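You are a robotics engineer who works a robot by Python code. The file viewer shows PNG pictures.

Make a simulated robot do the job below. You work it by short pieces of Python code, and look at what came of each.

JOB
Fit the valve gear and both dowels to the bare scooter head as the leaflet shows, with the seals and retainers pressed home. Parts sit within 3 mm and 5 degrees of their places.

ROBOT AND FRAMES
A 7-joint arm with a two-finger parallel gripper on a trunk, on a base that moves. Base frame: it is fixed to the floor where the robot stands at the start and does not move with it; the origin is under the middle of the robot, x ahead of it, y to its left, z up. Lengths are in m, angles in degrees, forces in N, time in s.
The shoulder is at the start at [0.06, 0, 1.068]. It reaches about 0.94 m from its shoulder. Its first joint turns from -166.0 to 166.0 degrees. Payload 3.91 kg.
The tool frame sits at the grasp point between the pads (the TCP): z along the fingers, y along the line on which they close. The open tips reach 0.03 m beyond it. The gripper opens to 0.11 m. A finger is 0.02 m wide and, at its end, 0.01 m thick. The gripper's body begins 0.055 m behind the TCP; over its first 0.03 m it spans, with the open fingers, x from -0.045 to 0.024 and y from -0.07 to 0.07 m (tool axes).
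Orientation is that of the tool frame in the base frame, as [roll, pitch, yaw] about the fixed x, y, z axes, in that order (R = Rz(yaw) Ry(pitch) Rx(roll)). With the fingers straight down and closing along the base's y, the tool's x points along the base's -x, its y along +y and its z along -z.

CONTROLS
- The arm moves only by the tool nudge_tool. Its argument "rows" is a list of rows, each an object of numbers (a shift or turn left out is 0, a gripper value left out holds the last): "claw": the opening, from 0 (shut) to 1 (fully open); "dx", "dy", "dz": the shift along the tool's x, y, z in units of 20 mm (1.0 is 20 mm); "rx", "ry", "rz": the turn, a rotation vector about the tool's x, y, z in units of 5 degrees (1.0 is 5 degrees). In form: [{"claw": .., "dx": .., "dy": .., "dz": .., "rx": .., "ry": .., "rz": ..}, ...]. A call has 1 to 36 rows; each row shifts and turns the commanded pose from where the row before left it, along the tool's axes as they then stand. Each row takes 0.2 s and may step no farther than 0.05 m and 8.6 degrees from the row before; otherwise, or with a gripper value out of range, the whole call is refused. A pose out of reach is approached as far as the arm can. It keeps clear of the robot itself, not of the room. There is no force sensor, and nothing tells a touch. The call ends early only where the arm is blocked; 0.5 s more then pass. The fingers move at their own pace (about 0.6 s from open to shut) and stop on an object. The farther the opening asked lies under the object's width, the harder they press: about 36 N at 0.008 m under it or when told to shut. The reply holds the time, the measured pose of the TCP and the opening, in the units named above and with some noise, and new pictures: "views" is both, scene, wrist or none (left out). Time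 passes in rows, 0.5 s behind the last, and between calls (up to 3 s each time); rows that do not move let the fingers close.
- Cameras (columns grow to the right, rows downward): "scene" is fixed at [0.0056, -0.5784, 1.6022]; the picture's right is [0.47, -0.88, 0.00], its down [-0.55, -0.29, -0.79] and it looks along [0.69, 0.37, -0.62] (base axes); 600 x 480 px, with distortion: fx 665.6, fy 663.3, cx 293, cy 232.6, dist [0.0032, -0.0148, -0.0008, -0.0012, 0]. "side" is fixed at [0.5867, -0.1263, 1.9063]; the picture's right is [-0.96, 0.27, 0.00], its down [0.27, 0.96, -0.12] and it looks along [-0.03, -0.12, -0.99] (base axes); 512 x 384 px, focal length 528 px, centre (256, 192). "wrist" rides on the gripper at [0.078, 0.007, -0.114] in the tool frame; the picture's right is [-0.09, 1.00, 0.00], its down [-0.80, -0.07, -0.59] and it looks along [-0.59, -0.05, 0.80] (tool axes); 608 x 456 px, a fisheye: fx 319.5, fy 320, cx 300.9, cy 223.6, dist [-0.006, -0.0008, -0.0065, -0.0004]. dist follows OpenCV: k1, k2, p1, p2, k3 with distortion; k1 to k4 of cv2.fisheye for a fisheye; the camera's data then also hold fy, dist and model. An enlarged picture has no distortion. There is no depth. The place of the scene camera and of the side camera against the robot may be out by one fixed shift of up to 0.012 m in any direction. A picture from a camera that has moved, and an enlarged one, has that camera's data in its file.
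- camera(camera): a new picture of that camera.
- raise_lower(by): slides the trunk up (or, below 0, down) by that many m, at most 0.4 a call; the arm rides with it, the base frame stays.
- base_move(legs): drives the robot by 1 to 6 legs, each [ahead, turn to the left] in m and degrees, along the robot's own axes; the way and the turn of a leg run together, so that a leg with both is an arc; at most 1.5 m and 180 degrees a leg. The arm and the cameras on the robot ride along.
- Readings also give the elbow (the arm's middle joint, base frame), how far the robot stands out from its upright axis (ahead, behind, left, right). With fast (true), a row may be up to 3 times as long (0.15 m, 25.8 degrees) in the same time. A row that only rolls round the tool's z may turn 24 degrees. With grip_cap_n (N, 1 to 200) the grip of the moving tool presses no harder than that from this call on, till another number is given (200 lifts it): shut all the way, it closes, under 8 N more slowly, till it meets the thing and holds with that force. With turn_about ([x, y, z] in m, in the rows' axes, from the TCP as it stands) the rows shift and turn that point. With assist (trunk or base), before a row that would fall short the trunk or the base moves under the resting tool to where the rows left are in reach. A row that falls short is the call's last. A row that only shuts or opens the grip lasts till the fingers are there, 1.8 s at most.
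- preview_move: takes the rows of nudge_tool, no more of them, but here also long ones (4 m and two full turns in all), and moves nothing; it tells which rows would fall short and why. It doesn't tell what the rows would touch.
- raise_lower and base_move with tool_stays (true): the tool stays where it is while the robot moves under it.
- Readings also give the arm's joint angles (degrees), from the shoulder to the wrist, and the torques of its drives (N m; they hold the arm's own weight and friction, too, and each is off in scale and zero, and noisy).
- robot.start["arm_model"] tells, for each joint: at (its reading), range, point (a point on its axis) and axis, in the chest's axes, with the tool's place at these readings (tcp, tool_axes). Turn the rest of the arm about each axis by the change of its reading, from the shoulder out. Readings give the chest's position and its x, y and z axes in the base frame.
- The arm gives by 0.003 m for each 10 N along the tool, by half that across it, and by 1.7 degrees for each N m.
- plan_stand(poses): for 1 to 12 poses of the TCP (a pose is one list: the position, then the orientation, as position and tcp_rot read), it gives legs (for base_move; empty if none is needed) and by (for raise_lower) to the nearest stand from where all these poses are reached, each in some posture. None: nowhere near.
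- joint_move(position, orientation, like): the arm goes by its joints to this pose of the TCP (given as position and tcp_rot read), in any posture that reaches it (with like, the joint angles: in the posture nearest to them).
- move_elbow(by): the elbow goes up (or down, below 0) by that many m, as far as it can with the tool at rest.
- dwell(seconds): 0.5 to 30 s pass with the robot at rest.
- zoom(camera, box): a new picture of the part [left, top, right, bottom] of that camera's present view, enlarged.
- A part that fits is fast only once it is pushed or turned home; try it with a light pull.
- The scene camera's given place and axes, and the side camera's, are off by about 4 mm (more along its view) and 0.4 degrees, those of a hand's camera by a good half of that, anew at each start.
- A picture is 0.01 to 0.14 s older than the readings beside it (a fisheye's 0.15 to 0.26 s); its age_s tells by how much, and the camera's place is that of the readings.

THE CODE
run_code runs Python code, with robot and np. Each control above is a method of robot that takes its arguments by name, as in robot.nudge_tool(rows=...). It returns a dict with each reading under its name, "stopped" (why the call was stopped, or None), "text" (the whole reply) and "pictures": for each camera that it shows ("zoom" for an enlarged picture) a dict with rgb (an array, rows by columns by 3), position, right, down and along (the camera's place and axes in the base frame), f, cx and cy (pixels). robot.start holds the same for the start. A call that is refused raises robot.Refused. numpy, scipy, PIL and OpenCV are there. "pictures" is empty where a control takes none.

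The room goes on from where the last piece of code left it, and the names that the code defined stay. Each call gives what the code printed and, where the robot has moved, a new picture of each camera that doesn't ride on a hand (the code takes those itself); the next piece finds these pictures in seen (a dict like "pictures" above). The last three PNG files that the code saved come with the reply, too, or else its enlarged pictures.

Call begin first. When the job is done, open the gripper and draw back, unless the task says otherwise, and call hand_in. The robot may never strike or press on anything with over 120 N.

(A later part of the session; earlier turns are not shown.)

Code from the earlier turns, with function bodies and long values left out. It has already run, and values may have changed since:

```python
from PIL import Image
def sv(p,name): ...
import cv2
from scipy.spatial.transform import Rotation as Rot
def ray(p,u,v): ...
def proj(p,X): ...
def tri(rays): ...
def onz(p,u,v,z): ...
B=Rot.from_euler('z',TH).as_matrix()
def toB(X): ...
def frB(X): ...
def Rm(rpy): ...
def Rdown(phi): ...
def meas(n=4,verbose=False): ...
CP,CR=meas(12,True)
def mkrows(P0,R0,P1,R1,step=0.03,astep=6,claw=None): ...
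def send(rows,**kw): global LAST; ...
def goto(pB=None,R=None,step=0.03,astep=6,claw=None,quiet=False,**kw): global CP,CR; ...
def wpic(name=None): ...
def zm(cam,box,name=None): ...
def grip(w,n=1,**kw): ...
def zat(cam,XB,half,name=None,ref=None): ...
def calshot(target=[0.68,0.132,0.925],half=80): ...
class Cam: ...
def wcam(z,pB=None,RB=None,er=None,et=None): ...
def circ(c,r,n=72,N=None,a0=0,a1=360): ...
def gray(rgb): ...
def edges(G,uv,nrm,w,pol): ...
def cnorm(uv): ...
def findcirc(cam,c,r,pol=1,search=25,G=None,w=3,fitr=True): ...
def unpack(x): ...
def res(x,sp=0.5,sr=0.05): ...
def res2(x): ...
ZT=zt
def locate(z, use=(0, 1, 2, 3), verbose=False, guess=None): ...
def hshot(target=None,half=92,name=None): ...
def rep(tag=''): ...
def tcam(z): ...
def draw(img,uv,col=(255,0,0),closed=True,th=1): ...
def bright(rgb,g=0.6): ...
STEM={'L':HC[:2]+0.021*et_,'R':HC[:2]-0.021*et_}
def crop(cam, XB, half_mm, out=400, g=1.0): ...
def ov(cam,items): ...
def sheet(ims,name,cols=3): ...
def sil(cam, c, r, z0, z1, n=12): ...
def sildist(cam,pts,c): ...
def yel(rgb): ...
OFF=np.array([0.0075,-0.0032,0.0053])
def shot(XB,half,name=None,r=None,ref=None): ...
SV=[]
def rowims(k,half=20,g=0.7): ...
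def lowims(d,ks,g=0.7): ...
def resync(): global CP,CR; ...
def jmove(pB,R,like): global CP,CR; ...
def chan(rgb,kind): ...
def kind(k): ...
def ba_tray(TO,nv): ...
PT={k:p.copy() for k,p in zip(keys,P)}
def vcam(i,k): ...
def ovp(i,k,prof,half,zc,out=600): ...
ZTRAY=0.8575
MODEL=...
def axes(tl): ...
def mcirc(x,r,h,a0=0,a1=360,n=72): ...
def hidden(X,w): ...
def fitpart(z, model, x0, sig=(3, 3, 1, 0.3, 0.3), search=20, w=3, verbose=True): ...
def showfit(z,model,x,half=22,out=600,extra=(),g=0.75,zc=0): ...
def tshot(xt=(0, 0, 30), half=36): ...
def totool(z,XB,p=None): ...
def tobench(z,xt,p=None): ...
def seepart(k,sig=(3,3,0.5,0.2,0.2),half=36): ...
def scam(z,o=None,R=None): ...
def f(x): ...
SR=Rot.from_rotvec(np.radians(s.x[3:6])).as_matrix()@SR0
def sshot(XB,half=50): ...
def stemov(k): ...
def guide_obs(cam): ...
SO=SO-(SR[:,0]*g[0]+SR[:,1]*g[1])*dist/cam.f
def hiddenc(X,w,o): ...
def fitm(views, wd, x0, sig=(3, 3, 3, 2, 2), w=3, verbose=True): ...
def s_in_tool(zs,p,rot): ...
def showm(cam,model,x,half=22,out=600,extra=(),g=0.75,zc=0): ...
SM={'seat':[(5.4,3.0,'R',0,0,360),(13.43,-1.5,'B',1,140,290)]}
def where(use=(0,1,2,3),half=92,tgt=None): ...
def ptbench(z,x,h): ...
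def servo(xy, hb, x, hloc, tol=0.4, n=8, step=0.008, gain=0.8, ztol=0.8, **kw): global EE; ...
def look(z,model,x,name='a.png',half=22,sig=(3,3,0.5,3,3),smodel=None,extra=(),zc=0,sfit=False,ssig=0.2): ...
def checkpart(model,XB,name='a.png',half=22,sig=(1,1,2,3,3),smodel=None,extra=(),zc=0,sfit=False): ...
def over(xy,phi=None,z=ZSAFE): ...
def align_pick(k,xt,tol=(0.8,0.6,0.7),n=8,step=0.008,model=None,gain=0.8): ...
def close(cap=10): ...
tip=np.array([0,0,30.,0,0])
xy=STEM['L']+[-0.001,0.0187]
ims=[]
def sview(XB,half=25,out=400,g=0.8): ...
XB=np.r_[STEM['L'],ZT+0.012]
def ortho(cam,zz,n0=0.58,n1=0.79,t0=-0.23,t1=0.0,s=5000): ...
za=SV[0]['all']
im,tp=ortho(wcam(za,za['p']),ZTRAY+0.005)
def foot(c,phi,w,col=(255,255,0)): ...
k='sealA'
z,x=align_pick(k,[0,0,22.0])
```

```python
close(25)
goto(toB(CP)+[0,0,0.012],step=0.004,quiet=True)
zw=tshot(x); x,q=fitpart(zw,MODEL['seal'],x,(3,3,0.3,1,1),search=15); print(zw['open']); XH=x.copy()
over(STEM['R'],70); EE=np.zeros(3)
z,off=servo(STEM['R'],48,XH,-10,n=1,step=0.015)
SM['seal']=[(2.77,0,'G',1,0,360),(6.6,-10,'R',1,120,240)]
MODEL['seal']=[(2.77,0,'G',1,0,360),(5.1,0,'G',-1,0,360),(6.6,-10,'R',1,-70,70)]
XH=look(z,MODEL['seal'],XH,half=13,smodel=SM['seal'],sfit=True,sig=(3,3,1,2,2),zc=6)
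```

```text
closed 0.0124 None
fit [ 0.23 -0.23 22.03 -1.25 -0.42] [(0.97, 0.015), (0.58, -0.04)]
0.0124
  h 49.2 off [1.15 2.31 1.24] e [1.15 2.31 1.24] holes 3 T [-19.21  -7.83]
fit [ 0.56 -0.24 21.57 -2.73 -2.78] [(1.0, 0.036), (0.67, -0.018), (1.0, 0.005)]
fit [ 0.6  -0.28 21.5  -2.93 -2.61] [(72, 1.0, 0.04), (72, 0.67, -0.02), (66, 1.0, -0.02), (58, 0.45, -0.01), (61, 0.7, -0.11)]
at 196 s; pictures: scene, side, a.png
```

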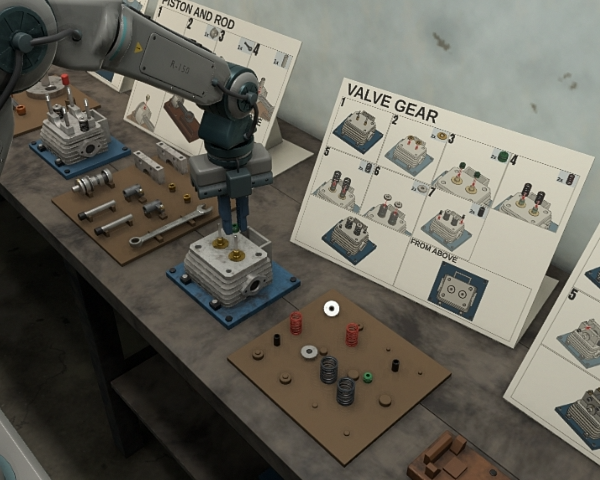

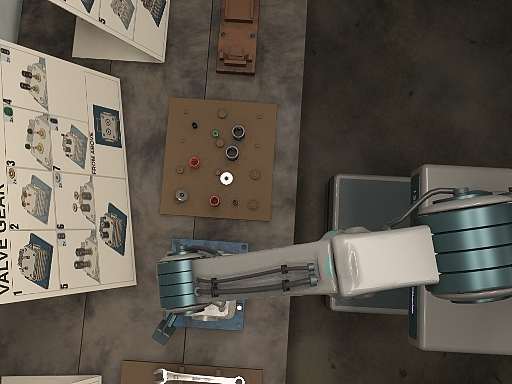

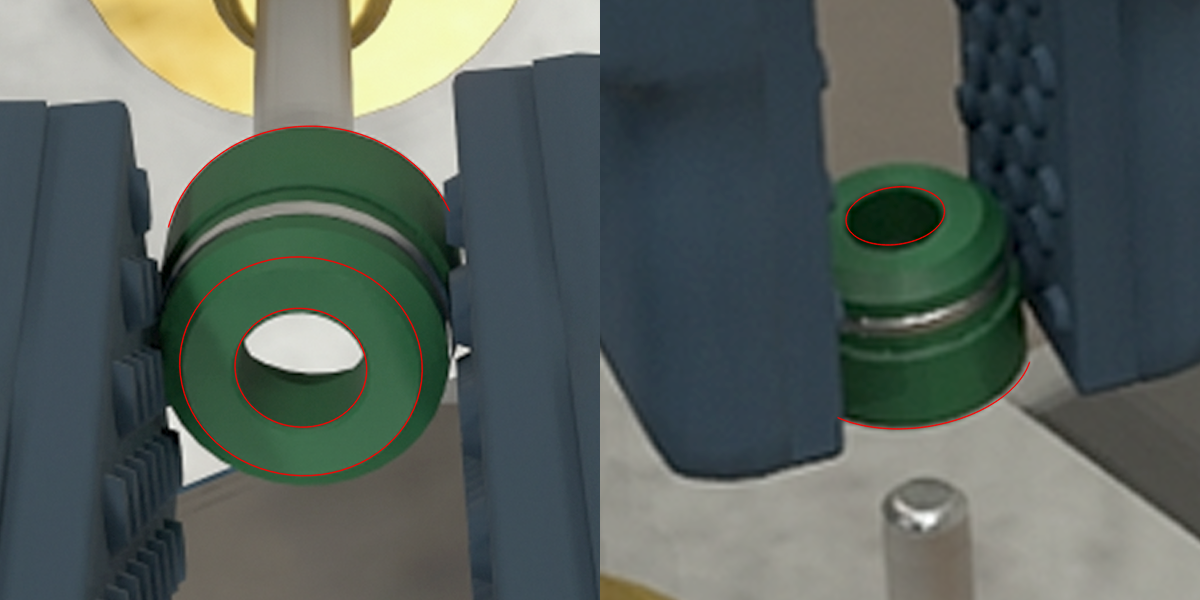

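```python
def level(x,phi):
    Rr=Rot.from_rotvec(np.radians([x[3],x[4],0])).as_matrix(); R=Rdown(phi)@Rr.T
    P=CP+CR@np.array(x[:3])/1000-R@np.array(x[:3])/1000; goto(toB(P),R,astep=2,quiet=True)
level(XH,70)
z,off=servo(STEM['R'],51,XH,-3,tol=0.8)
z,off=servo(STEM['R'],43.3,XH,-3,tol=0.3,ztol=0.7,n=12,step=0.003)
print((B.T@z['rot'])@axes(XH[3:5])[2])
x=look(z,MODEL['seal'],XH,half=13,smodel=SM['seal'],sfit=True,sig=(3,3,1,2,2),zc=6)
```

```text
h 50.3 off [ 0.73 -0.32 -0.71] e [1.65 1.52 0.28] holes 3 T [-19.15  -7.62]
  h 43.6 off [ 0.16 -0.78  0.3 ] e [1.48 0.44 0.53] holes 3 T [-19.49  -7.56]
  h 43.7 off [ 0.11 -0.74  0.39] e [ 1.29 -0.38  0.82] holes 3 T [-19.15  -7.49]
  h 42.6 off [-0.6   0.05 -0.75] e [ 0.43 -0.26 -0.09] holes 3 T [-19.14  -7.57]
  h 43.5 off [ 0.15 -0.59  0.16] e [ 0.49 -0.8   0.09] holes 3 T [-19.08  -7.55]
  h 43.3 off [ 0.09  0.98 -0.05] e [0.48 0.35 0.02] holes 3 T [-19.4   -7.66]
  h 44.2 off [ 0.29 -0.33  0.95] e [ 0.67 -0.06  0.97] holes 3 T [-18.96  -7.54]
  h 43.0 off [ 0.3  -0.21 -0.33] e [ 0.84 -0.26  0.44] holes 3 T [-19.58  -7.74]
  h 44.0 off [-0.41  0.59  0.72] e [0.26 0.39 1.07] holes 3 T [-18.8   -7.53]
  h 42.8 off [ 0.53 -0.04 -0.53] e [0.74 0.26 0.33] holes 3 T [-19.68  -7.44]
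  h 43.8 off [0.48 0.14 0.51] e [1.08 0.35 0.77] holes 3 T [-19.05  -7.49]
  h 43.6 off [-0.23  0.92  0.34] e [0.63 1.2  0.96] holes 3 T [-19.3   -7.67]
  h 43.5 off [0.72 0.28 0.18] e [1.22 1.24 0.95] holes 3 T [-19.54  -7.4 ]
[-0.002   0.0009  1.    ]
fit [-0.41 -0.32 23.09 -2.98 -0.75] [(0.78, -0.003), (0.71, -0.01), (1.0, 0.005)]
fit [-0.49 -0.33 23.18 -3.02 -0.4 ] [(72, 0.79, -0.01), (72, 0.74, -0.01), (66, 1.0, -0.0), (54, 0.02, 0.38), (61, 0.16, -0.03)]
at 210 s; pictures: scene, side, a.png
```

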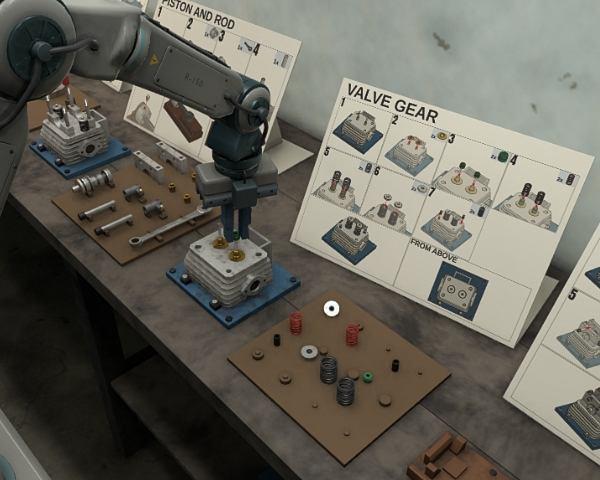

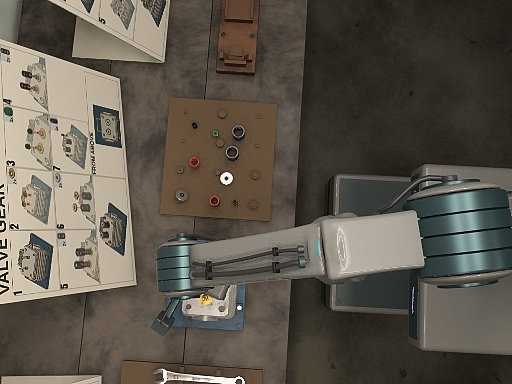

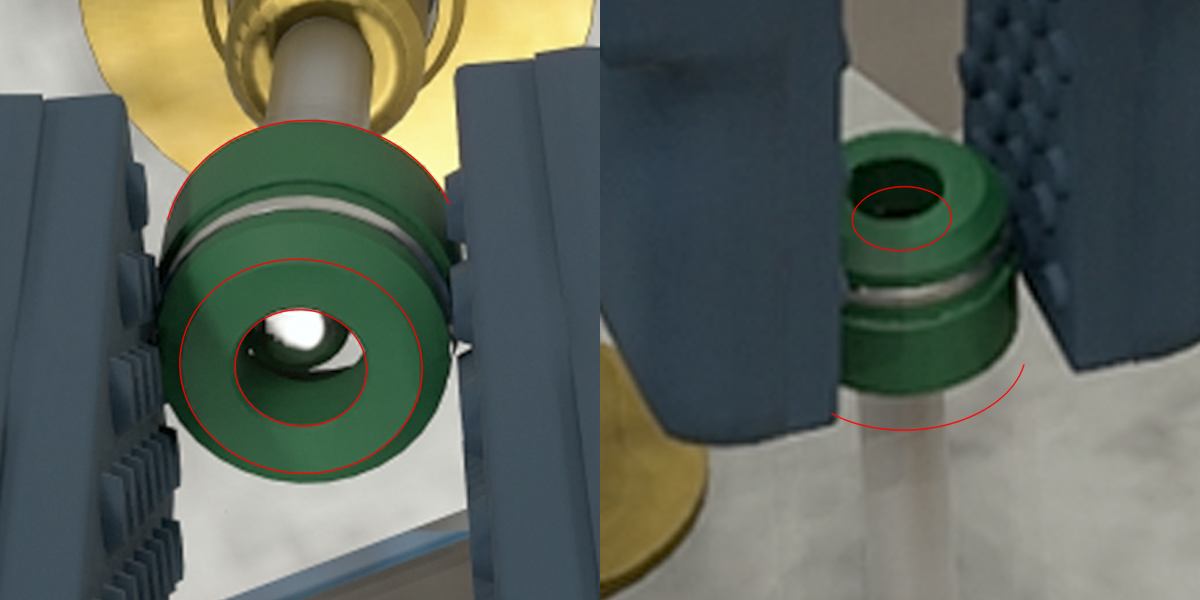

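```python
def push(xy,hb,x,hloc,step=0.001,lat=0.7,**kw):
    # like one servo step, but the height error is not fed back (it may be contact)
    global EE
    e1,e2,up=axes(x[3:5]); loc=(np.array(x[:3])+hloc*up)/1000; W=np.r_[xy,ZT+hb/1000]
    goto(W-(B.T@CR)@loc-EE*[lat,lat,0.6],quiet=True,step=step)
    z=where(**kw); off=(ptbench(z,x,hloc)-W)*1000; e=off/1000+W-(B.T@CR)@loc-toB(CP); EE[:2]=e[:2]
    print('  aim %.1f h %.1f off'%(hb,hb+off[2]),np.round(off,2),'e',np.round(e*1000,2),'holes',z['n'],'T',z['T'][[1,3,5]],'open',z['open'])
    return z,off
z,off=push(STEM['R'],40.5,XH,-3)
z,off=push(STEM['R'],38,XH,-3)
x=look(z,MODEL['seal'],XH,half=13,smodel=SM['seal'],sfit=True,sig=(3,3,0.05,2,2),zc=6)
```

```text
aim 40.5 h 40.4 off [-0.3   0.14 -0.08] e [0.56 1.01 0.49] holes 3 T [-19.78  -7.57   0.01] open 0.0124
  aim 38.0 h 39.0 off [-0.54 -0.04  1.03] e [-0.15  0.67  1.6 ] holes 3 T [-18.04  -6.31   0.47] open 0.0124
fit [ 0.55 -0.24 21.51 -2.89 -2.36] [(1.0, -0.01), (0.68, -0.049), (1.0, -0.004)]
fit [ 0.33 -0.25 21.85 -2.8  -1.78] [(72, 1.0, -0.01), (72, 0.71, -0.04), (66, 1.0, -0.02), (53, 0.21, 0.47), (60, 1.0, -0.02)]
at 214 s; pictures: scene, side, a.png
```

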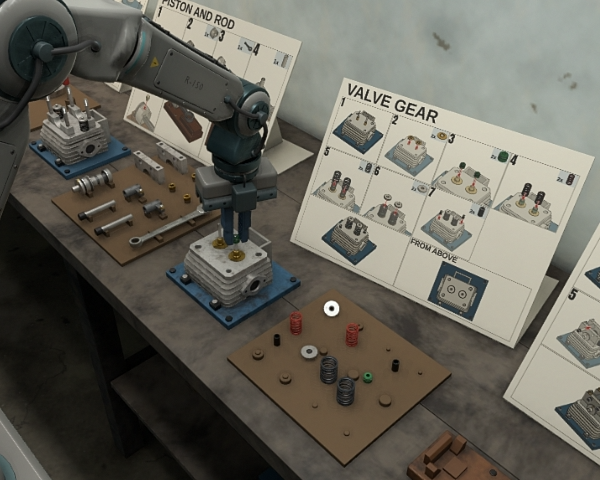

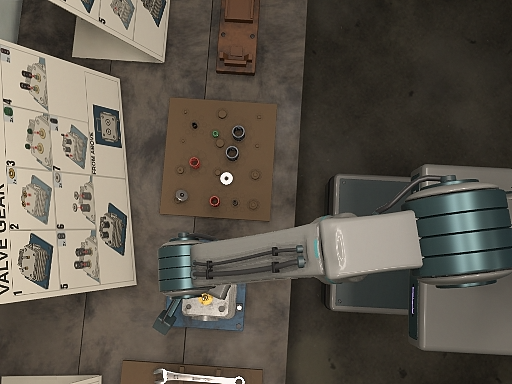

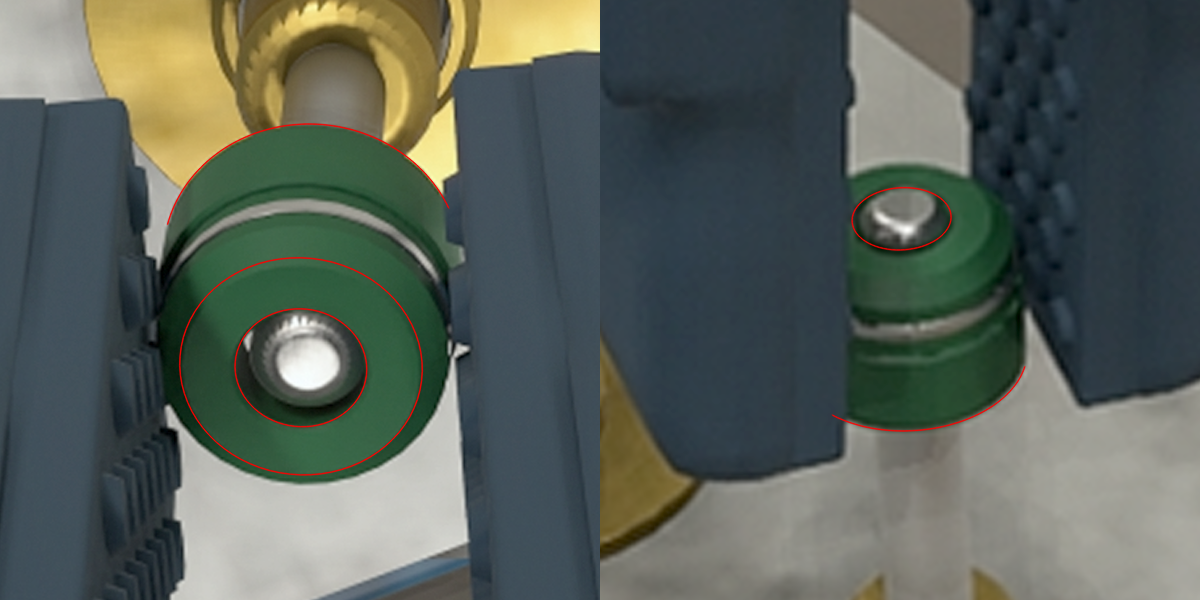

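```python
for hb in (35,30,25,20.5):
    z,off=push(STEM['R'],hb,XH,-3,step=0.002,lat=0.9)
    if off[2]>3: break
x=look(z,MODEL['seal'],XH,half=13,smodel=SM['seal'],sfit=True,sig=(3,3,0.05,2,2),zc=6)
```

```text
aim 35.0 h 35.3 off [-0.53 -0.09  0.29] e [-0.66  0.51  0.86] holes 3 T [-18.53  -6.31   0.46] open 0.0124
  aim 30.0 h 30.1 off [0.37 0.37 0.08] e [-0.22  0.83  0.65] holes 3 T [-19.61  -7.52  -0.06] open 0.0124
  aim 25.0 h 25.3 off [-0.23  0.06  0.32] e [-0.43  0.81  0.89] holes 3 T [-19.54  -7.7    0.09] open 0.0124
  aim 20.5 h 20.4 off [ 0.23  0.27 -0.13] e [-0.16  1.    0.44] holes 3 T [-20.01  -7.44   0.  ] open 0.0124
fit [ 0.53 -0.39 21.49 -3.59 -2.25] [(0.69, -0.013), (0.18, 0.062), (1.0, -0.005)]
fit [ 0.49 -0.39 21.5  -3.37 -1.82] [(72, 0.69, 0.01), (72, 0.18, 0.05), (66, 1.0, -0.03), (50, 0.2, 0.27), (59, 0.97, -0.08)]
at 220 s; pictures: scene, side, a.png
```

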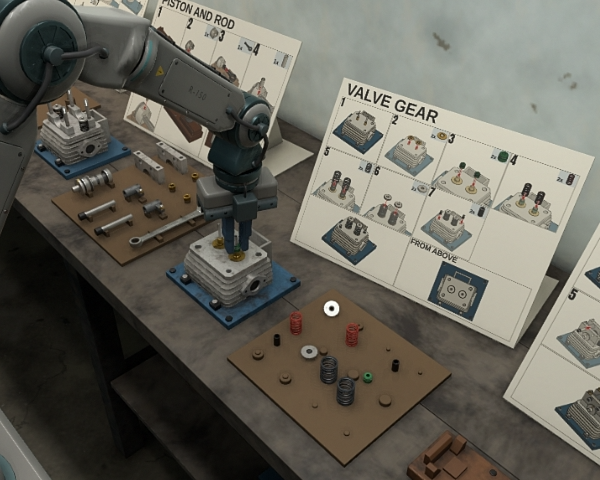

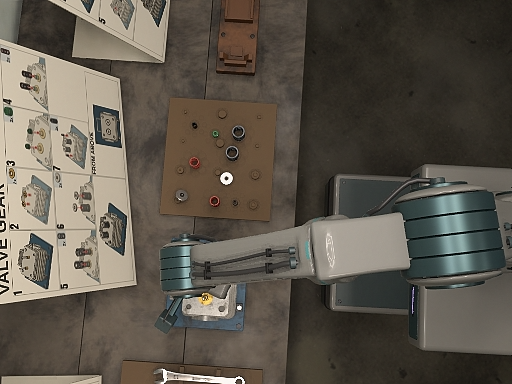

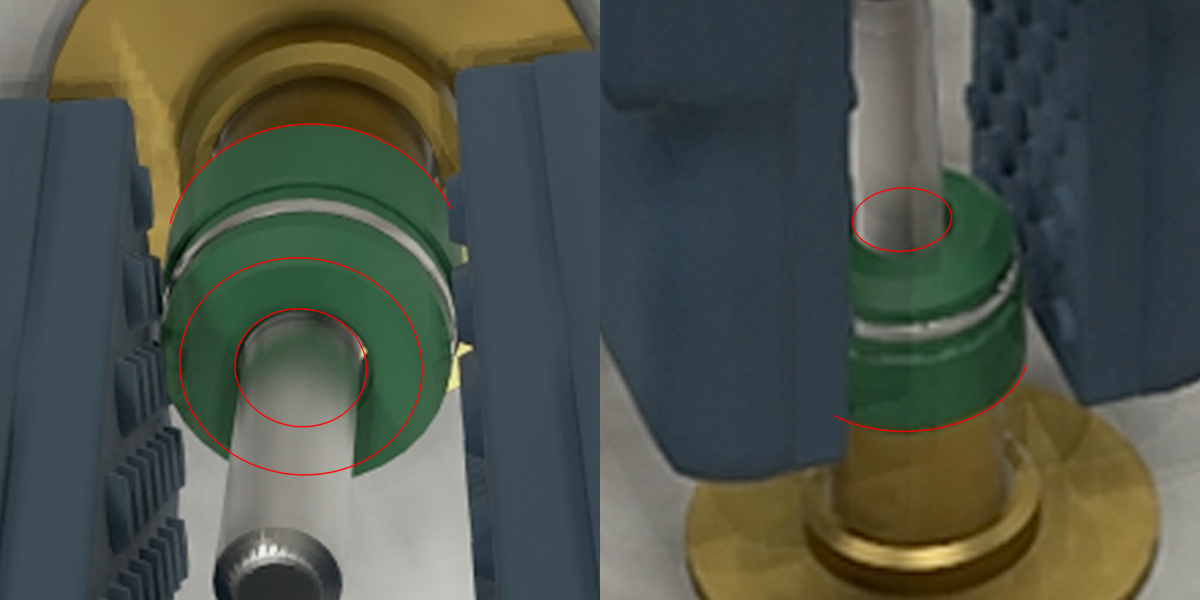

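```python
EE[2]=0.0008
for hb in (18,16,14,12,10):
    z,off=push(STEM['R'],hb,XH,-3,step=0.001,lat=0.9)
    if off[2]>4: break
x=look(z,MODEL['seal'],XH,half=13,smodel=SM['seal'],sfit=True,sig=(3,3,0.05,2,2),zc=6)
```

```text
aim 18.0 h 17.9 off [ 0.21  0.23 -0.08] e [0.06 1.13 0.4 ] holes 2 T [-19.64  -7.4   -0.1 ] open 0.0124
  aim 16.0 h 15.3 off [-0.04  0.01 -0.72] e [ 0.01  1.03 -0.24] holes 2 T [-20.19  -8.34  -0.2 ] open 0.0124
  aim 14.0 h 14.9 off [-0.02  0.01  0.92] e [-0.01  0.94  1.4 ] holes 2 T [-18.62  -7.63  -0.56] open 0.012
  aim 12.0 h 14.9 off [-0.03  0.1   2.87] e [-0.04  0.94  3.35] holes 2 T [-15.11  -5.4   -0.28] open 0.0122
  aim 10.0 h 14.7 off [-0.04  0.11  4.74] e [-0.07  0.96  5.22] holes 2 T [-12.66  -4.29  -0.43] open 0.0122
fit [ 0.74  0.06 21.49 -5.86  0.41] [(0.61, -0.022), (0.19, 0.06), (0.85, 0.002)]
fit [ 0.73 -0.01 21.51 -5.97  0.66] [(72, 0.71, 0.03), (72, 0.25, -0.04), (60, 0.88, 0.0), (53, 0.38, 0.07), (56, 0.88, -0.01)]
at 226 s; pictures: scene, side, a.png
```

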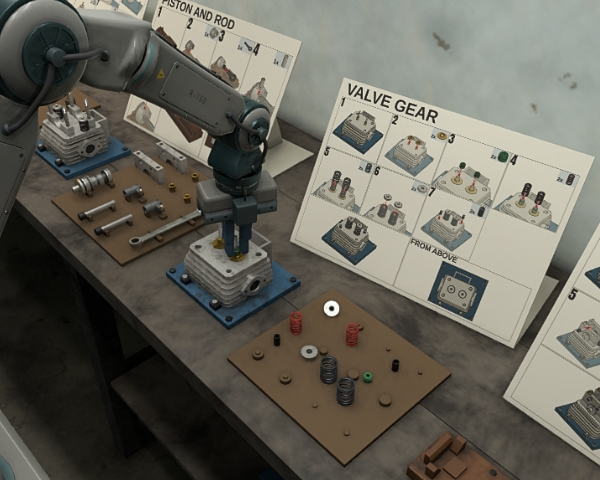

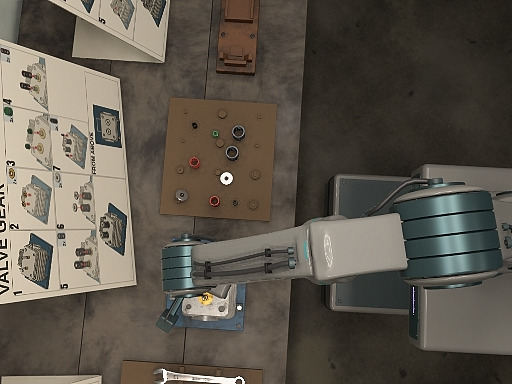

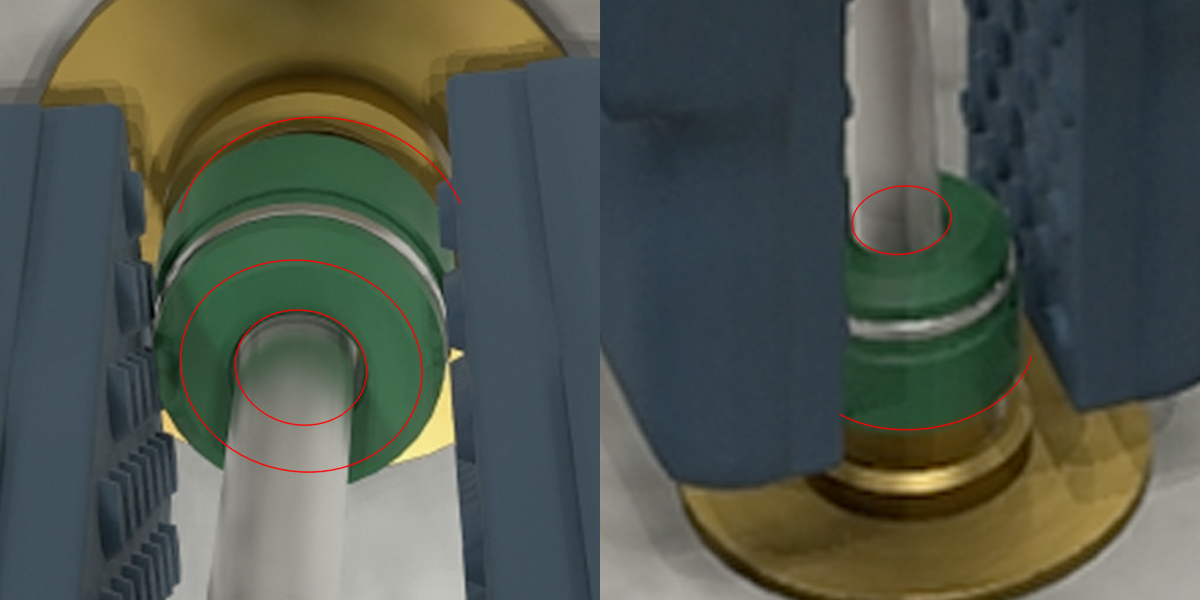

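```python
r=robot.nudge_tool(rows=[{'claw':0.0}],grip_cap_n=40); print(r['opening'])
for hb in (8,6,4,2):
    z,off=push(STEM['R'],hb,XH,-3,step=0.001,lat=0.9)
    if hb+off[2]<13: break
x=look(z,MODEL['seal'],XH,half=13,smodel=SM['seal'],sfit=True,sig=(3,3,0.05,2,2),zc=6)
```

```text
0.0122
  aim 8.0 h 14.5 off [-0.03  0.14  6.47] e [-0.09  1.    6.95] holes 2 T [-11.96  -3.81  -0.54] open 0.0122
  aim 6.0 h 12.6 off [-0.03  0.33  6.58] e [-0.11  1.23  7.06] holes 2 T [-11.4   -3.49  -0.52] open 0.0122
fit [-0.04  0.46 21.5  -1.77 -2.51] [(0.47, -0.03), (0.26, 0.012), (0.98, -0.007)]
fit [-0.41  0.09 21.54 -4.23  0.3 ] [(72, 0.74, -0.01), (72, 0.19, 0.0), (61, 0.89, 0.01), (59, 0.08, -0.05), (60, 0.48, 0.04)]
at 229 s; pictures: scene, side, a.png
```

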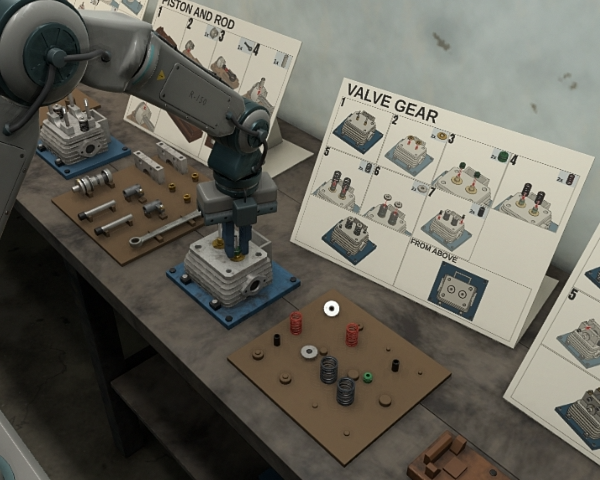

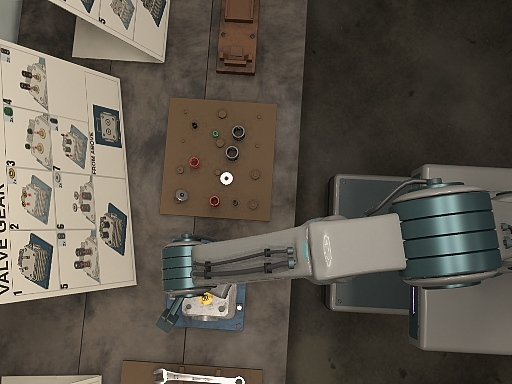

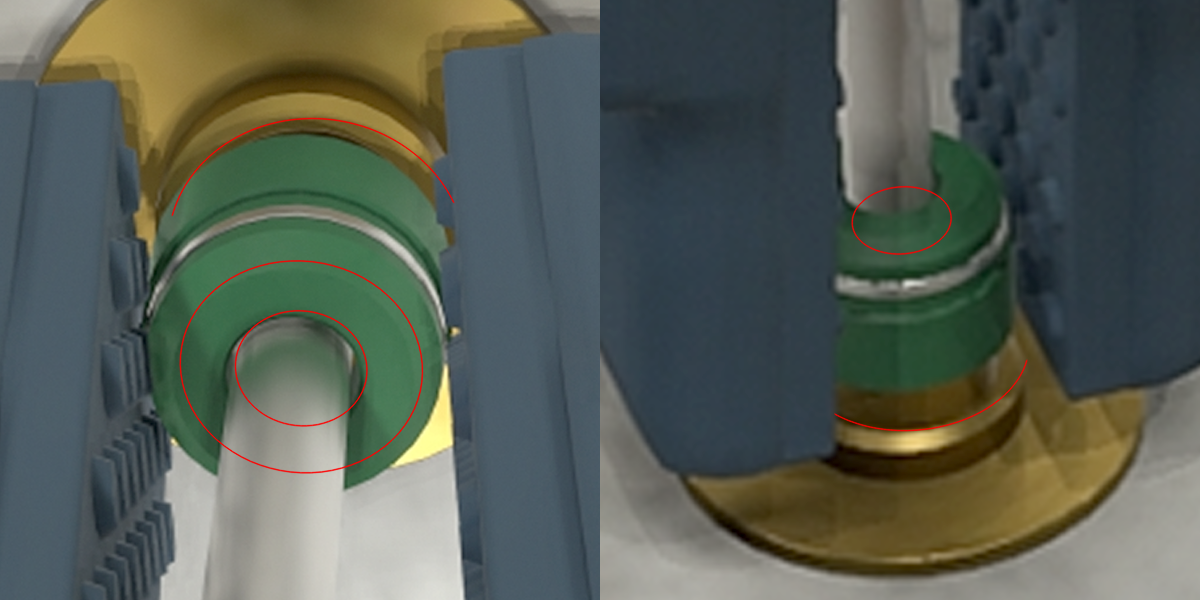

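```python
goto(toB(CP)+[0,0,0.006],step=0.002)
grip(0.022)
goto(toB(CP)+[0,0,0.012],step=0.004)
goto(toB(CP)+[0,0,0.04],Rdown(70),step=0.01)
MODEL['sealon']=[(6.6,-10,'G',0,-70,70),(5.1,0,'G',-1,-110,110)]
z=where(); 
def hruler(cam,k,r,hs,half=14,zc=12,out=600,g=0.75):
    c=crop(cam,np.r_[STEM[k],ZT+zc/1000],half,out,g); v=cam.o[:2]-STEM[k]; a=np.degrees(np.arctan2(v[1],v[0]))
    cols=[(255,0,0),(0,0,255),(0,255,255),(255,0,255),(255,255,0)]
    for j,(rr,h) in enumerate(zip(r,hs)): draw(c.rgb,c.pr(circ(np.r_[STEM[k],ZT+h/1000],rr/1000,40,a0=a-80,a1=a+80)),cols[j%5],closed=False)
    return c.rgb
zs=sshot(np.r_[STEM['R'],ZT+0.012]); zw=tshot(totool(z,np.r_[STEM['R'],ZT+0.012]))
sheet([hruler(wcam(zw,z['p']),'R',[6.7,6.6,5.1],[1.5,8,18]),hruler(scam(zs),'R',[6.7,6.6,5.1],[1.5,8,18])],'a.png',2)
zl=zm('scene',[500,180,560,228],'b.png')
```

```text
cmd [0.6894 0.1042 0.9564] err mm [-0.5  1.3  0.7] deg [-0.12 -0.3  -0.05] open 0.0122
cmd [0.6894 0.1042 0.9684] err mm [ 1.3 -0.   2.1] deg [-0.12 -0.3  -0.05] open 0.0223
cmd [0.6894 0.1042 1.0084] err mm [ 0.3  0.6 -1.7] deg [-0. -0. -0.] open 0.0223
at 234 s; pictures: scene, side, a.png, b.png
```

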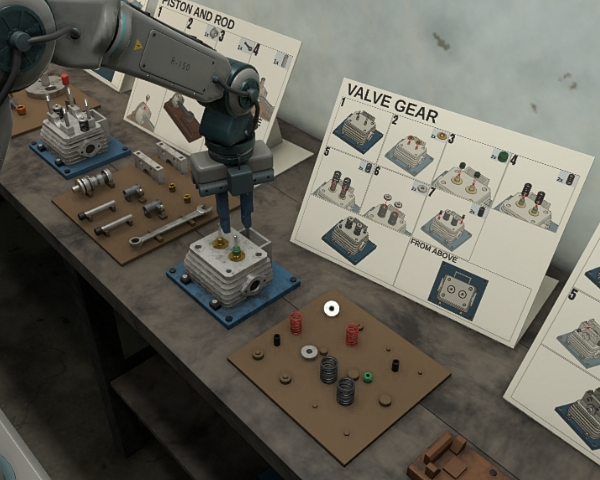

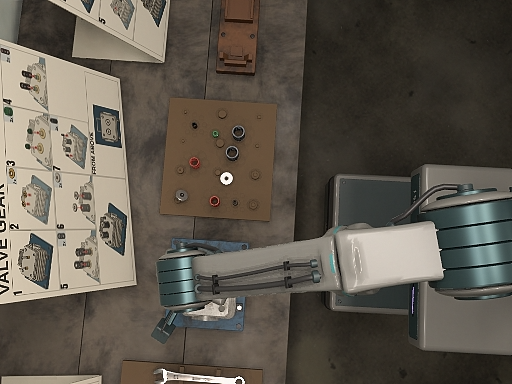

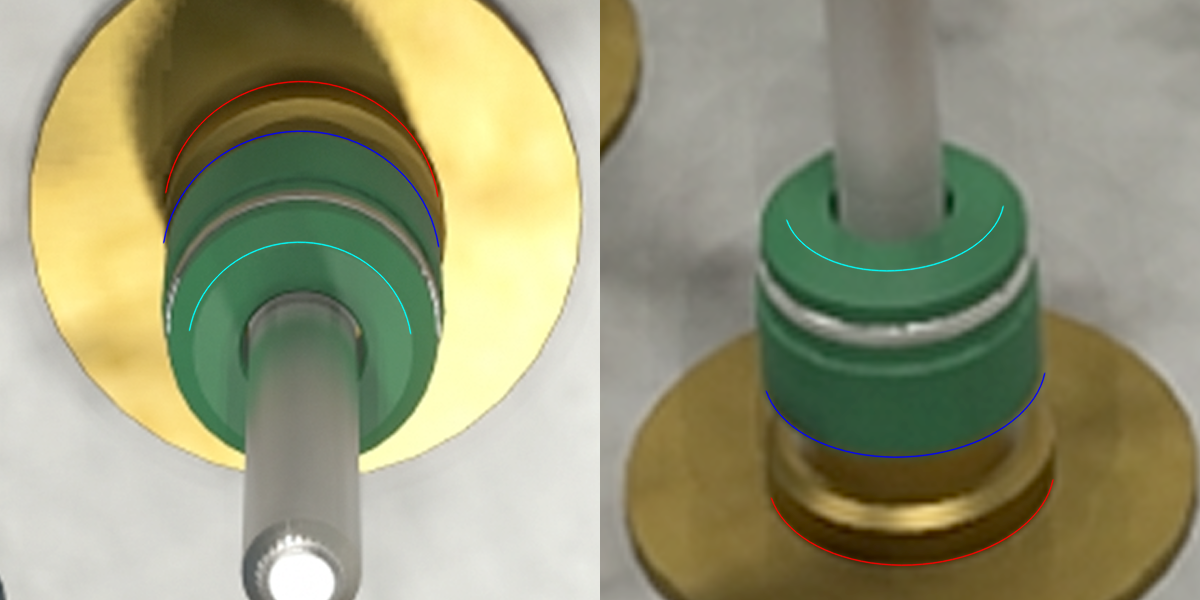

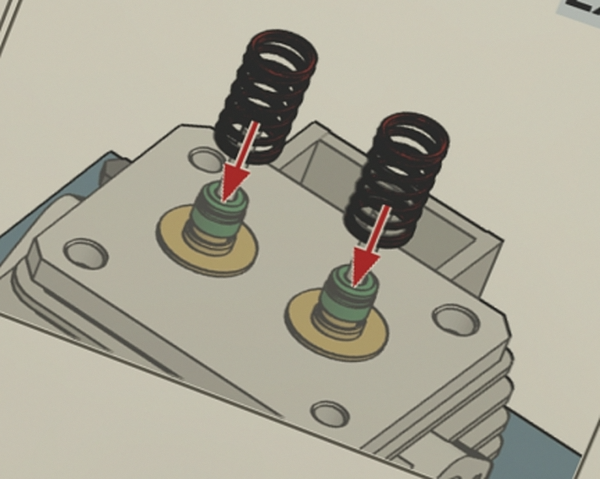

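```python
def press_top(k,htop,depth,w0=0.014,w1=0.0066):
    global EE
    grip(w0); EE=np.zeros(3)
    z,off=servo(STEM[k],max(htop+8,47),tip,0,n=2,tol=0.8,step=0.01)
    z,off=servo(STEM[k],htop+3,tip,0,n=4,tol=0.6,ztol=1.2,step=0.006)
    grip(w1)
    for hb in np.arange(htop-1,htop-depth-0.1,-3.0):
        z,off=push(STEM[k],hb,tip,0,step=0.001,lat=0.9)
    robot.dwell(seconds=0.5)
    im=sview(np.r_[STEM[k],ZT+htop/1000],20,600).rgb
    goto(toB(CP)+[0,0,(depth+2.5)/1000],step=0.003,quiet=True)
    return im
im=press_top('R',18,10)
sheet([im],'a.png',1)
```

```text
h 45.6 off [-0.67  1.53 -1.44] e [-0.67  1.53 -1.44] holes 3 T [-19.05  -7.66]
  h 46.7 off [ 0.44  0.94 -0.32] e [-0.1   2.17 -1.47] holes 3 T [-18.9   -7.53]
  h 22.2 off [-0.91 -0.03  1.15] e [-0.99  1.7  -0.02] holes 3 T [-19.38  -7.56]
  h 21.2 off [1.19 0.23 0.17] e [0.4  1.59 0.16] holes 3 T [-19.38  -7.17]
  h 20.9 off [-0.53  0.44 -0.08] e [-0.21  1.72  0.04] holes 3 T [-19.12  -7.49]
  h 19.8 off [-0.41  0.56 -1.17] e [-0.58  1.94 -1.13] holes 3 T [-19.3   -7.46]
  aim 17.0 h 18.0 off [-0.07 -0.56  1.03] e [-0.59  1.18  0.35] holes 3 T [-19.4   -7.46  -0.02] open 0.0064
  aim 14.0 h 17.6 off [0.44 0.03 3.56] e [-0.09  1.09  2.88] holes 3 T [-14.65  -5.3   -0.27] open 0.0064
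  aim 11.0 h 17.5 off [0.37 0.02 6.52] e [0.3  1.   5.84] holes 3 T [-12.62  -2.72   0.25] open 0.0064
  aim 8.0 h 17.5 off [0.34 0.01 9.46] e [0.6  0.91 8.78] holes 3 T [-8.85 -0.69  0.49] open 0.0064
at 251 s; pictures: scene, side, a.png
```

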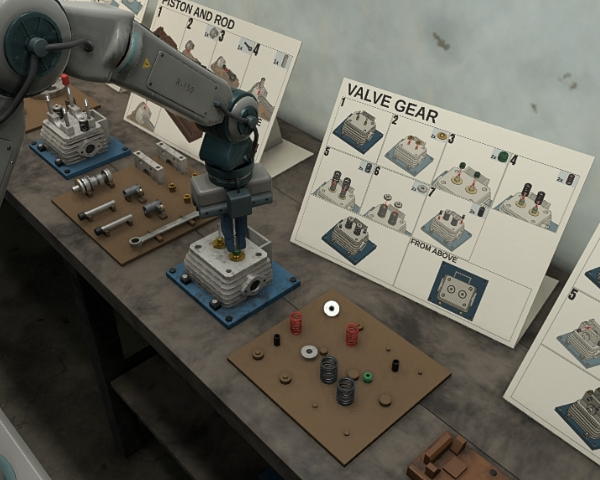

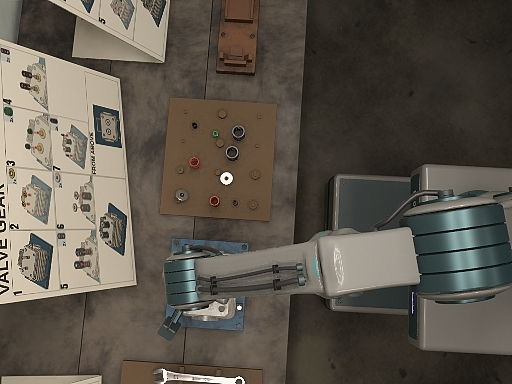

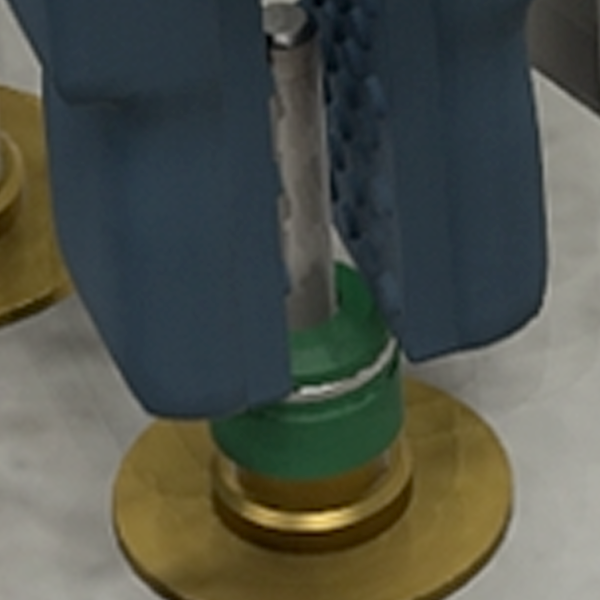

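```python
def pull_test(k,htip,w,cap=8,lift=4):
    global EE
    grip(w); z,off=servo(STEM[k],htip,tip,0,n=4,tol=0.6,step=0.004)
    close(cap); r=robot.dwell(seconds=0.5); print('T',np.array(r['joint torques'])[[1,3]])
    XB=np.r_[STEM[k],ZT+htip/1000]; ims=[sview(XB,20).rgb]
    for i in range(2):
        goto(toB(CP)+[0,0,lift/2000],step=0.001,quiet=True); z=where(); print(' tip h',round((ptbench(z,tip,0)[2]-ZT)*1000,2),'cmd',round((CP[2]-0.03-ZT)*1000,2),'T',z['T'][[1,3]],z['open'])
    ims.append(sview(XB,20).rgb)
    return ims
ims=pull_test('R',11,0.021)
grip(0.021); goto(toB(CP)+[0,0,0.045],step=0.01,quiet=True)
zs=sshot(np.r_[STEM['R'],ZT+0.012]); ims.append(hruler(scam(zs),'R',[6.7,6.6,5.1],[1.5,8,18],out=400))
sheet(ims,'a.png')
```

```text
h 13.2 off [-1.68  0.8   2.17] e [-1.19  1.53  1.27] holes 3 T [-19.26  -7.46]
  h 10.3 off [-0.05  0.89 -0.75] e [-1.01  2.12  0.27] holes 2 T [-19.7   -7.23]
  h 11.4 off [ 0.08 -0.49  0.38] e [-0.73  1.21  0.6 ] holes 2 T [-19.19  -7.34]
closed 0.0127 None
T [-19.3  -7.4]
 tip h 11.17 cmd 12.79 T [-20.68  -6.96] 0.0127
 tip h 14.53 cmd 14.79 T [-19.38  -7.27] 0.0127
at 261 s; pictures: scene, side, a.png
```

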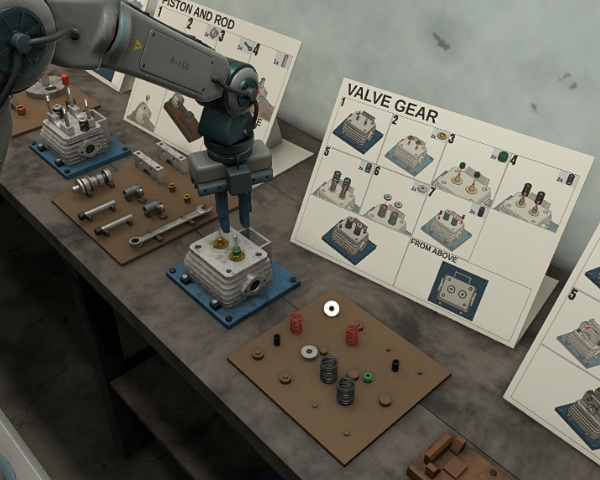

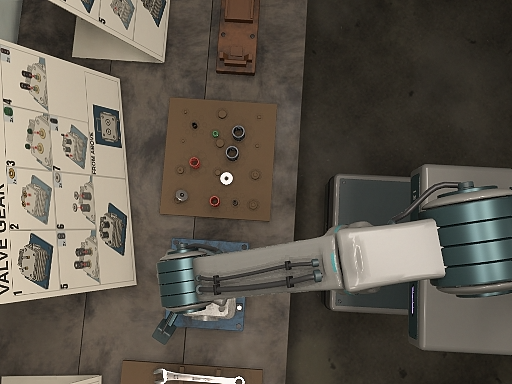

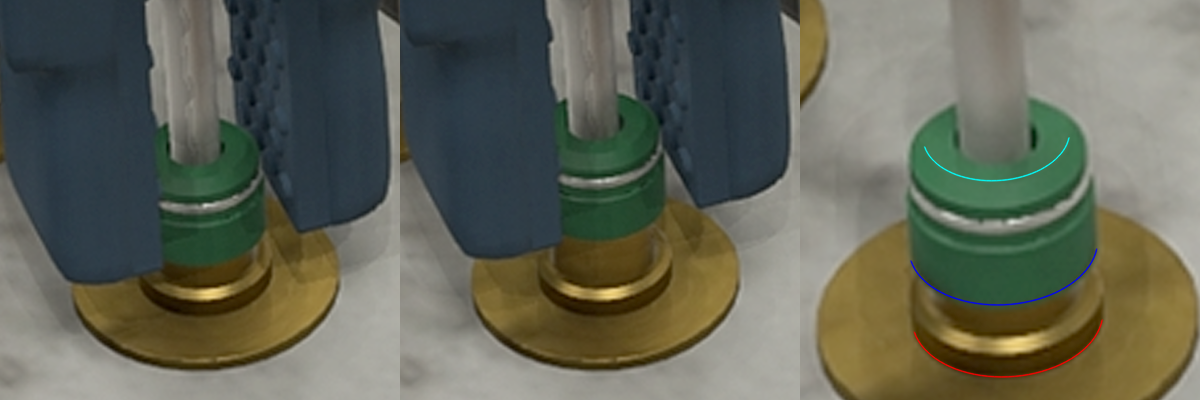

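```python
LP=np.array([[0.8241,0.1422,0.8497],[0.8943,-0.2776,0.8609],[1.0206,-0.2469,1.1172]])+OFF*[1,1,0.6]
LN=np.cross(LP[1]-LP[0],LP[2]-LP[1]); LN/=np.linalg.norm(LN); print(LN)
def onleaf(cam,uv):
    d=cam.ray(uv); return cam.o+d*(((LP[0]-cam.o)@LN)/(d@LN))[:,None]
L4=onleaf(scam(zl),[[275,270]])[0]; print(L4)
Rl=Rdown(180)@Rot.from_euler('y',-35,degrees=True).as_matrix()
print(robot.preview_move(rows=mkrows(CP,CR,frB(L4+[-0.10,0,0.05]),Rl,step=0.045,astep=8))['text'])
```

```text
[-0.8822 -0.1355  0.451 ]
[ 0.9807 -0.2056  1.041 ]
every row is in reach
at 261 s; pictures: scene, side
```

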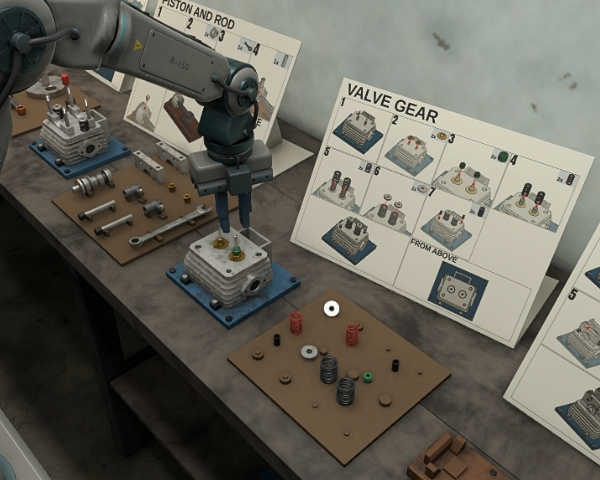

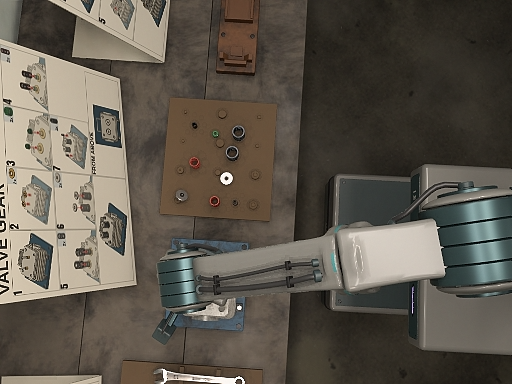

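```python
grip(0.10)
goto(toB(CP)+[0,0,0.05],quiet=True)
goto(L4+[-0.10,0,0.04],Rl,astep=8)
z4=tshot(((L4-toB(CP))@(B.T@CR))*1000,55)
def rectleaf(cam,C,half,out=900):
    ex=np.cross([0,0,1.],LN); ex/=np.linalg.norm(ex); ey=np.cross(ex,LN); 
    if ey[2]>0: ey=-ey
    a=np.linspace(-half,half,out); U,V=np.meshgrid(a,a); uv=cam.pr(C+U.reshape(-1,1)*ex+V.reshape(-1,1)*ey).astype(np.float32)
    return cv2.remap(cam.rgb,uv[:,0].reshape(U.shape),uv[:,1].reshape(U.shape),cv2.INTER_CUBIC)
im4=rectleaf(wcam(z4,z4['p']),L4,0.04); Image.fromarray(im4).save('a.png')
```

```text
cmd [ 0.8807 -0.2056  1.081 ] err mm [ 0.3  3.1 -3.3] deg [-0.08  0.   -0.16] open 0.0996
at 267 s; pictures: scene, side, a.png
```

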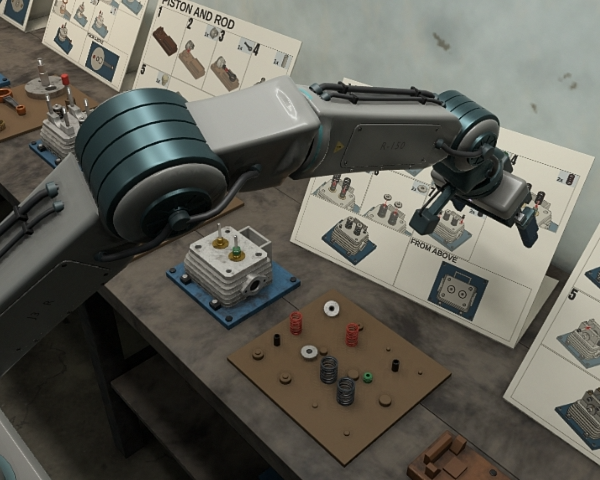

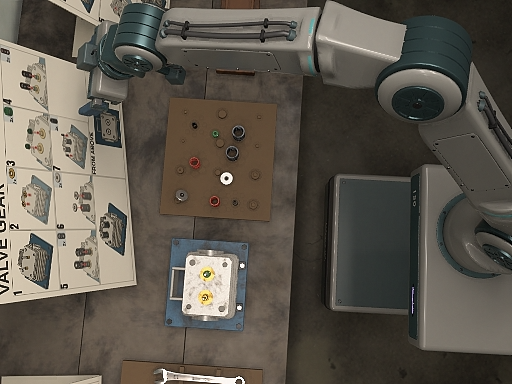

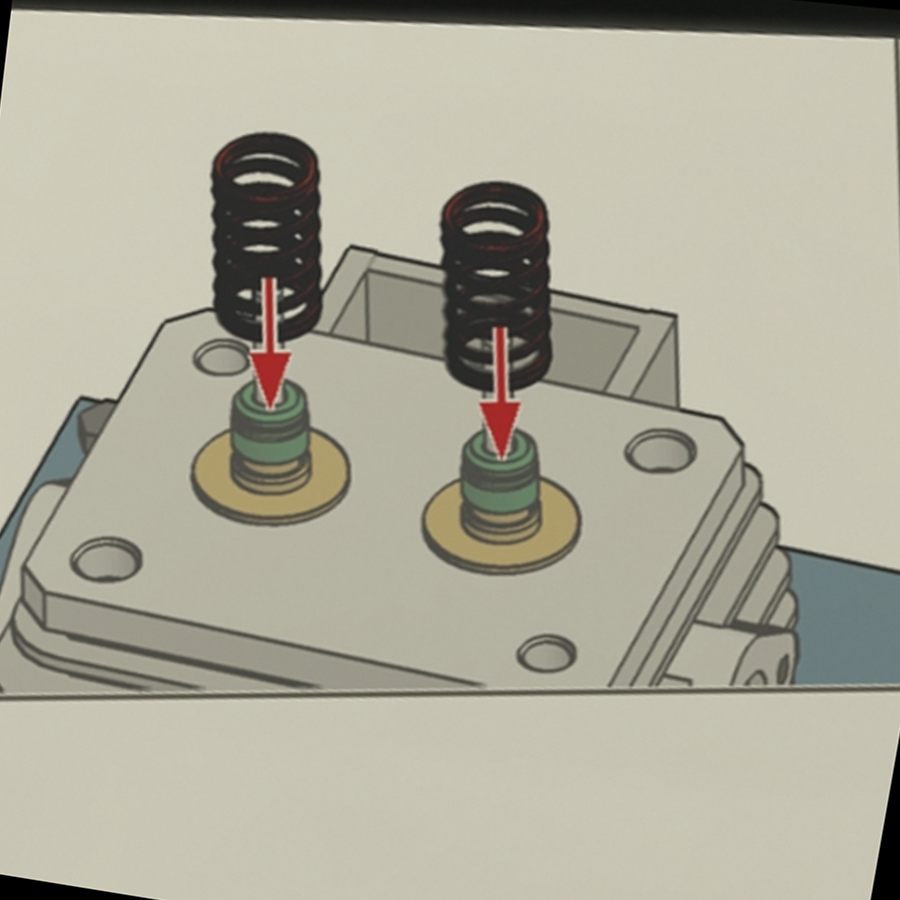

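```python
def affine_leaf(uvs,pts):
    A=np.linalg.lstsq(np.c_[pts,np.ones(len(pts))],np.array(uvs,float),rcond=None)[0]
    M=A[:2].T; U,S,Vt=np.linalg.svd(M); sc=S[0]; vz=np.sqrt(S[0]**2-S[1]**2)*U[:,1]; 
    if vz[1]>0: vz=-vz
    print('scale',S,'vz',vz,'res',np.c_[pts,np.ones(len(pts))]@A-uvs)
    return lambda X:np.atleast_2d(X)[:,:2]@A[:2]+A[2]+np.atleast_2d(X)[:,2:3]*vz
HP=np.array([[-30,40],[30,40],[30,-40],[-30,-40.]])
pr=affine_leaf([[107,559],[222,357],[661,451],[547,653]],HP)
im=cv2.resize(im4[380:600,400:620],(880,880),interpolation=cv2.INTER_CUBIC); tr=lambda X:(pr(X)-[400,380]+0.5)*4-0.5
for r_,h,col in [(13.5,1.5,(255,0,0)),(6.7,1.5,(255,0,0)),(6.6,8,(0,0,255)),(5.1,18,(0,255,255))]: draw(im,tr(circ([1,-21,h],r_)),col)
Image.fromarray(im).save('a.png')
ex=np.cross([0,0,1.],LN); ex/=np.linalg.norm(ex)
LF=onleaf(Cam(SO,SR,665.6,293,232.6),[[352,236]])[0]; print(LF)
goto(LF+[-0.10,0,0.10],Rl)
zf=tshot(((LF-toB(CP))@(B.T@CR))*1000,48)
imf=rectleaf(wcam(zf,zf['p']),LF,0.04); Image.fromarray(imf).save('b.png')
```

```text
scale [5.8158 3.5658] vz [ 0.0066 -4.5943] res [[ 0.25  0.  ]
 [-0.25  0.  ]
 [ 0.25  0.  ]
 [-0.25  0.  ]]
[0.8753 0.0313 0.9061]
cmd [0.7753 0.0313 1.0061] err mm [-3.3  2.9 -2.2] deg [-0.  -0.1 -0.3] open 0.0996
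at 269 s; pictures: scene, side, a.png, b.png
```

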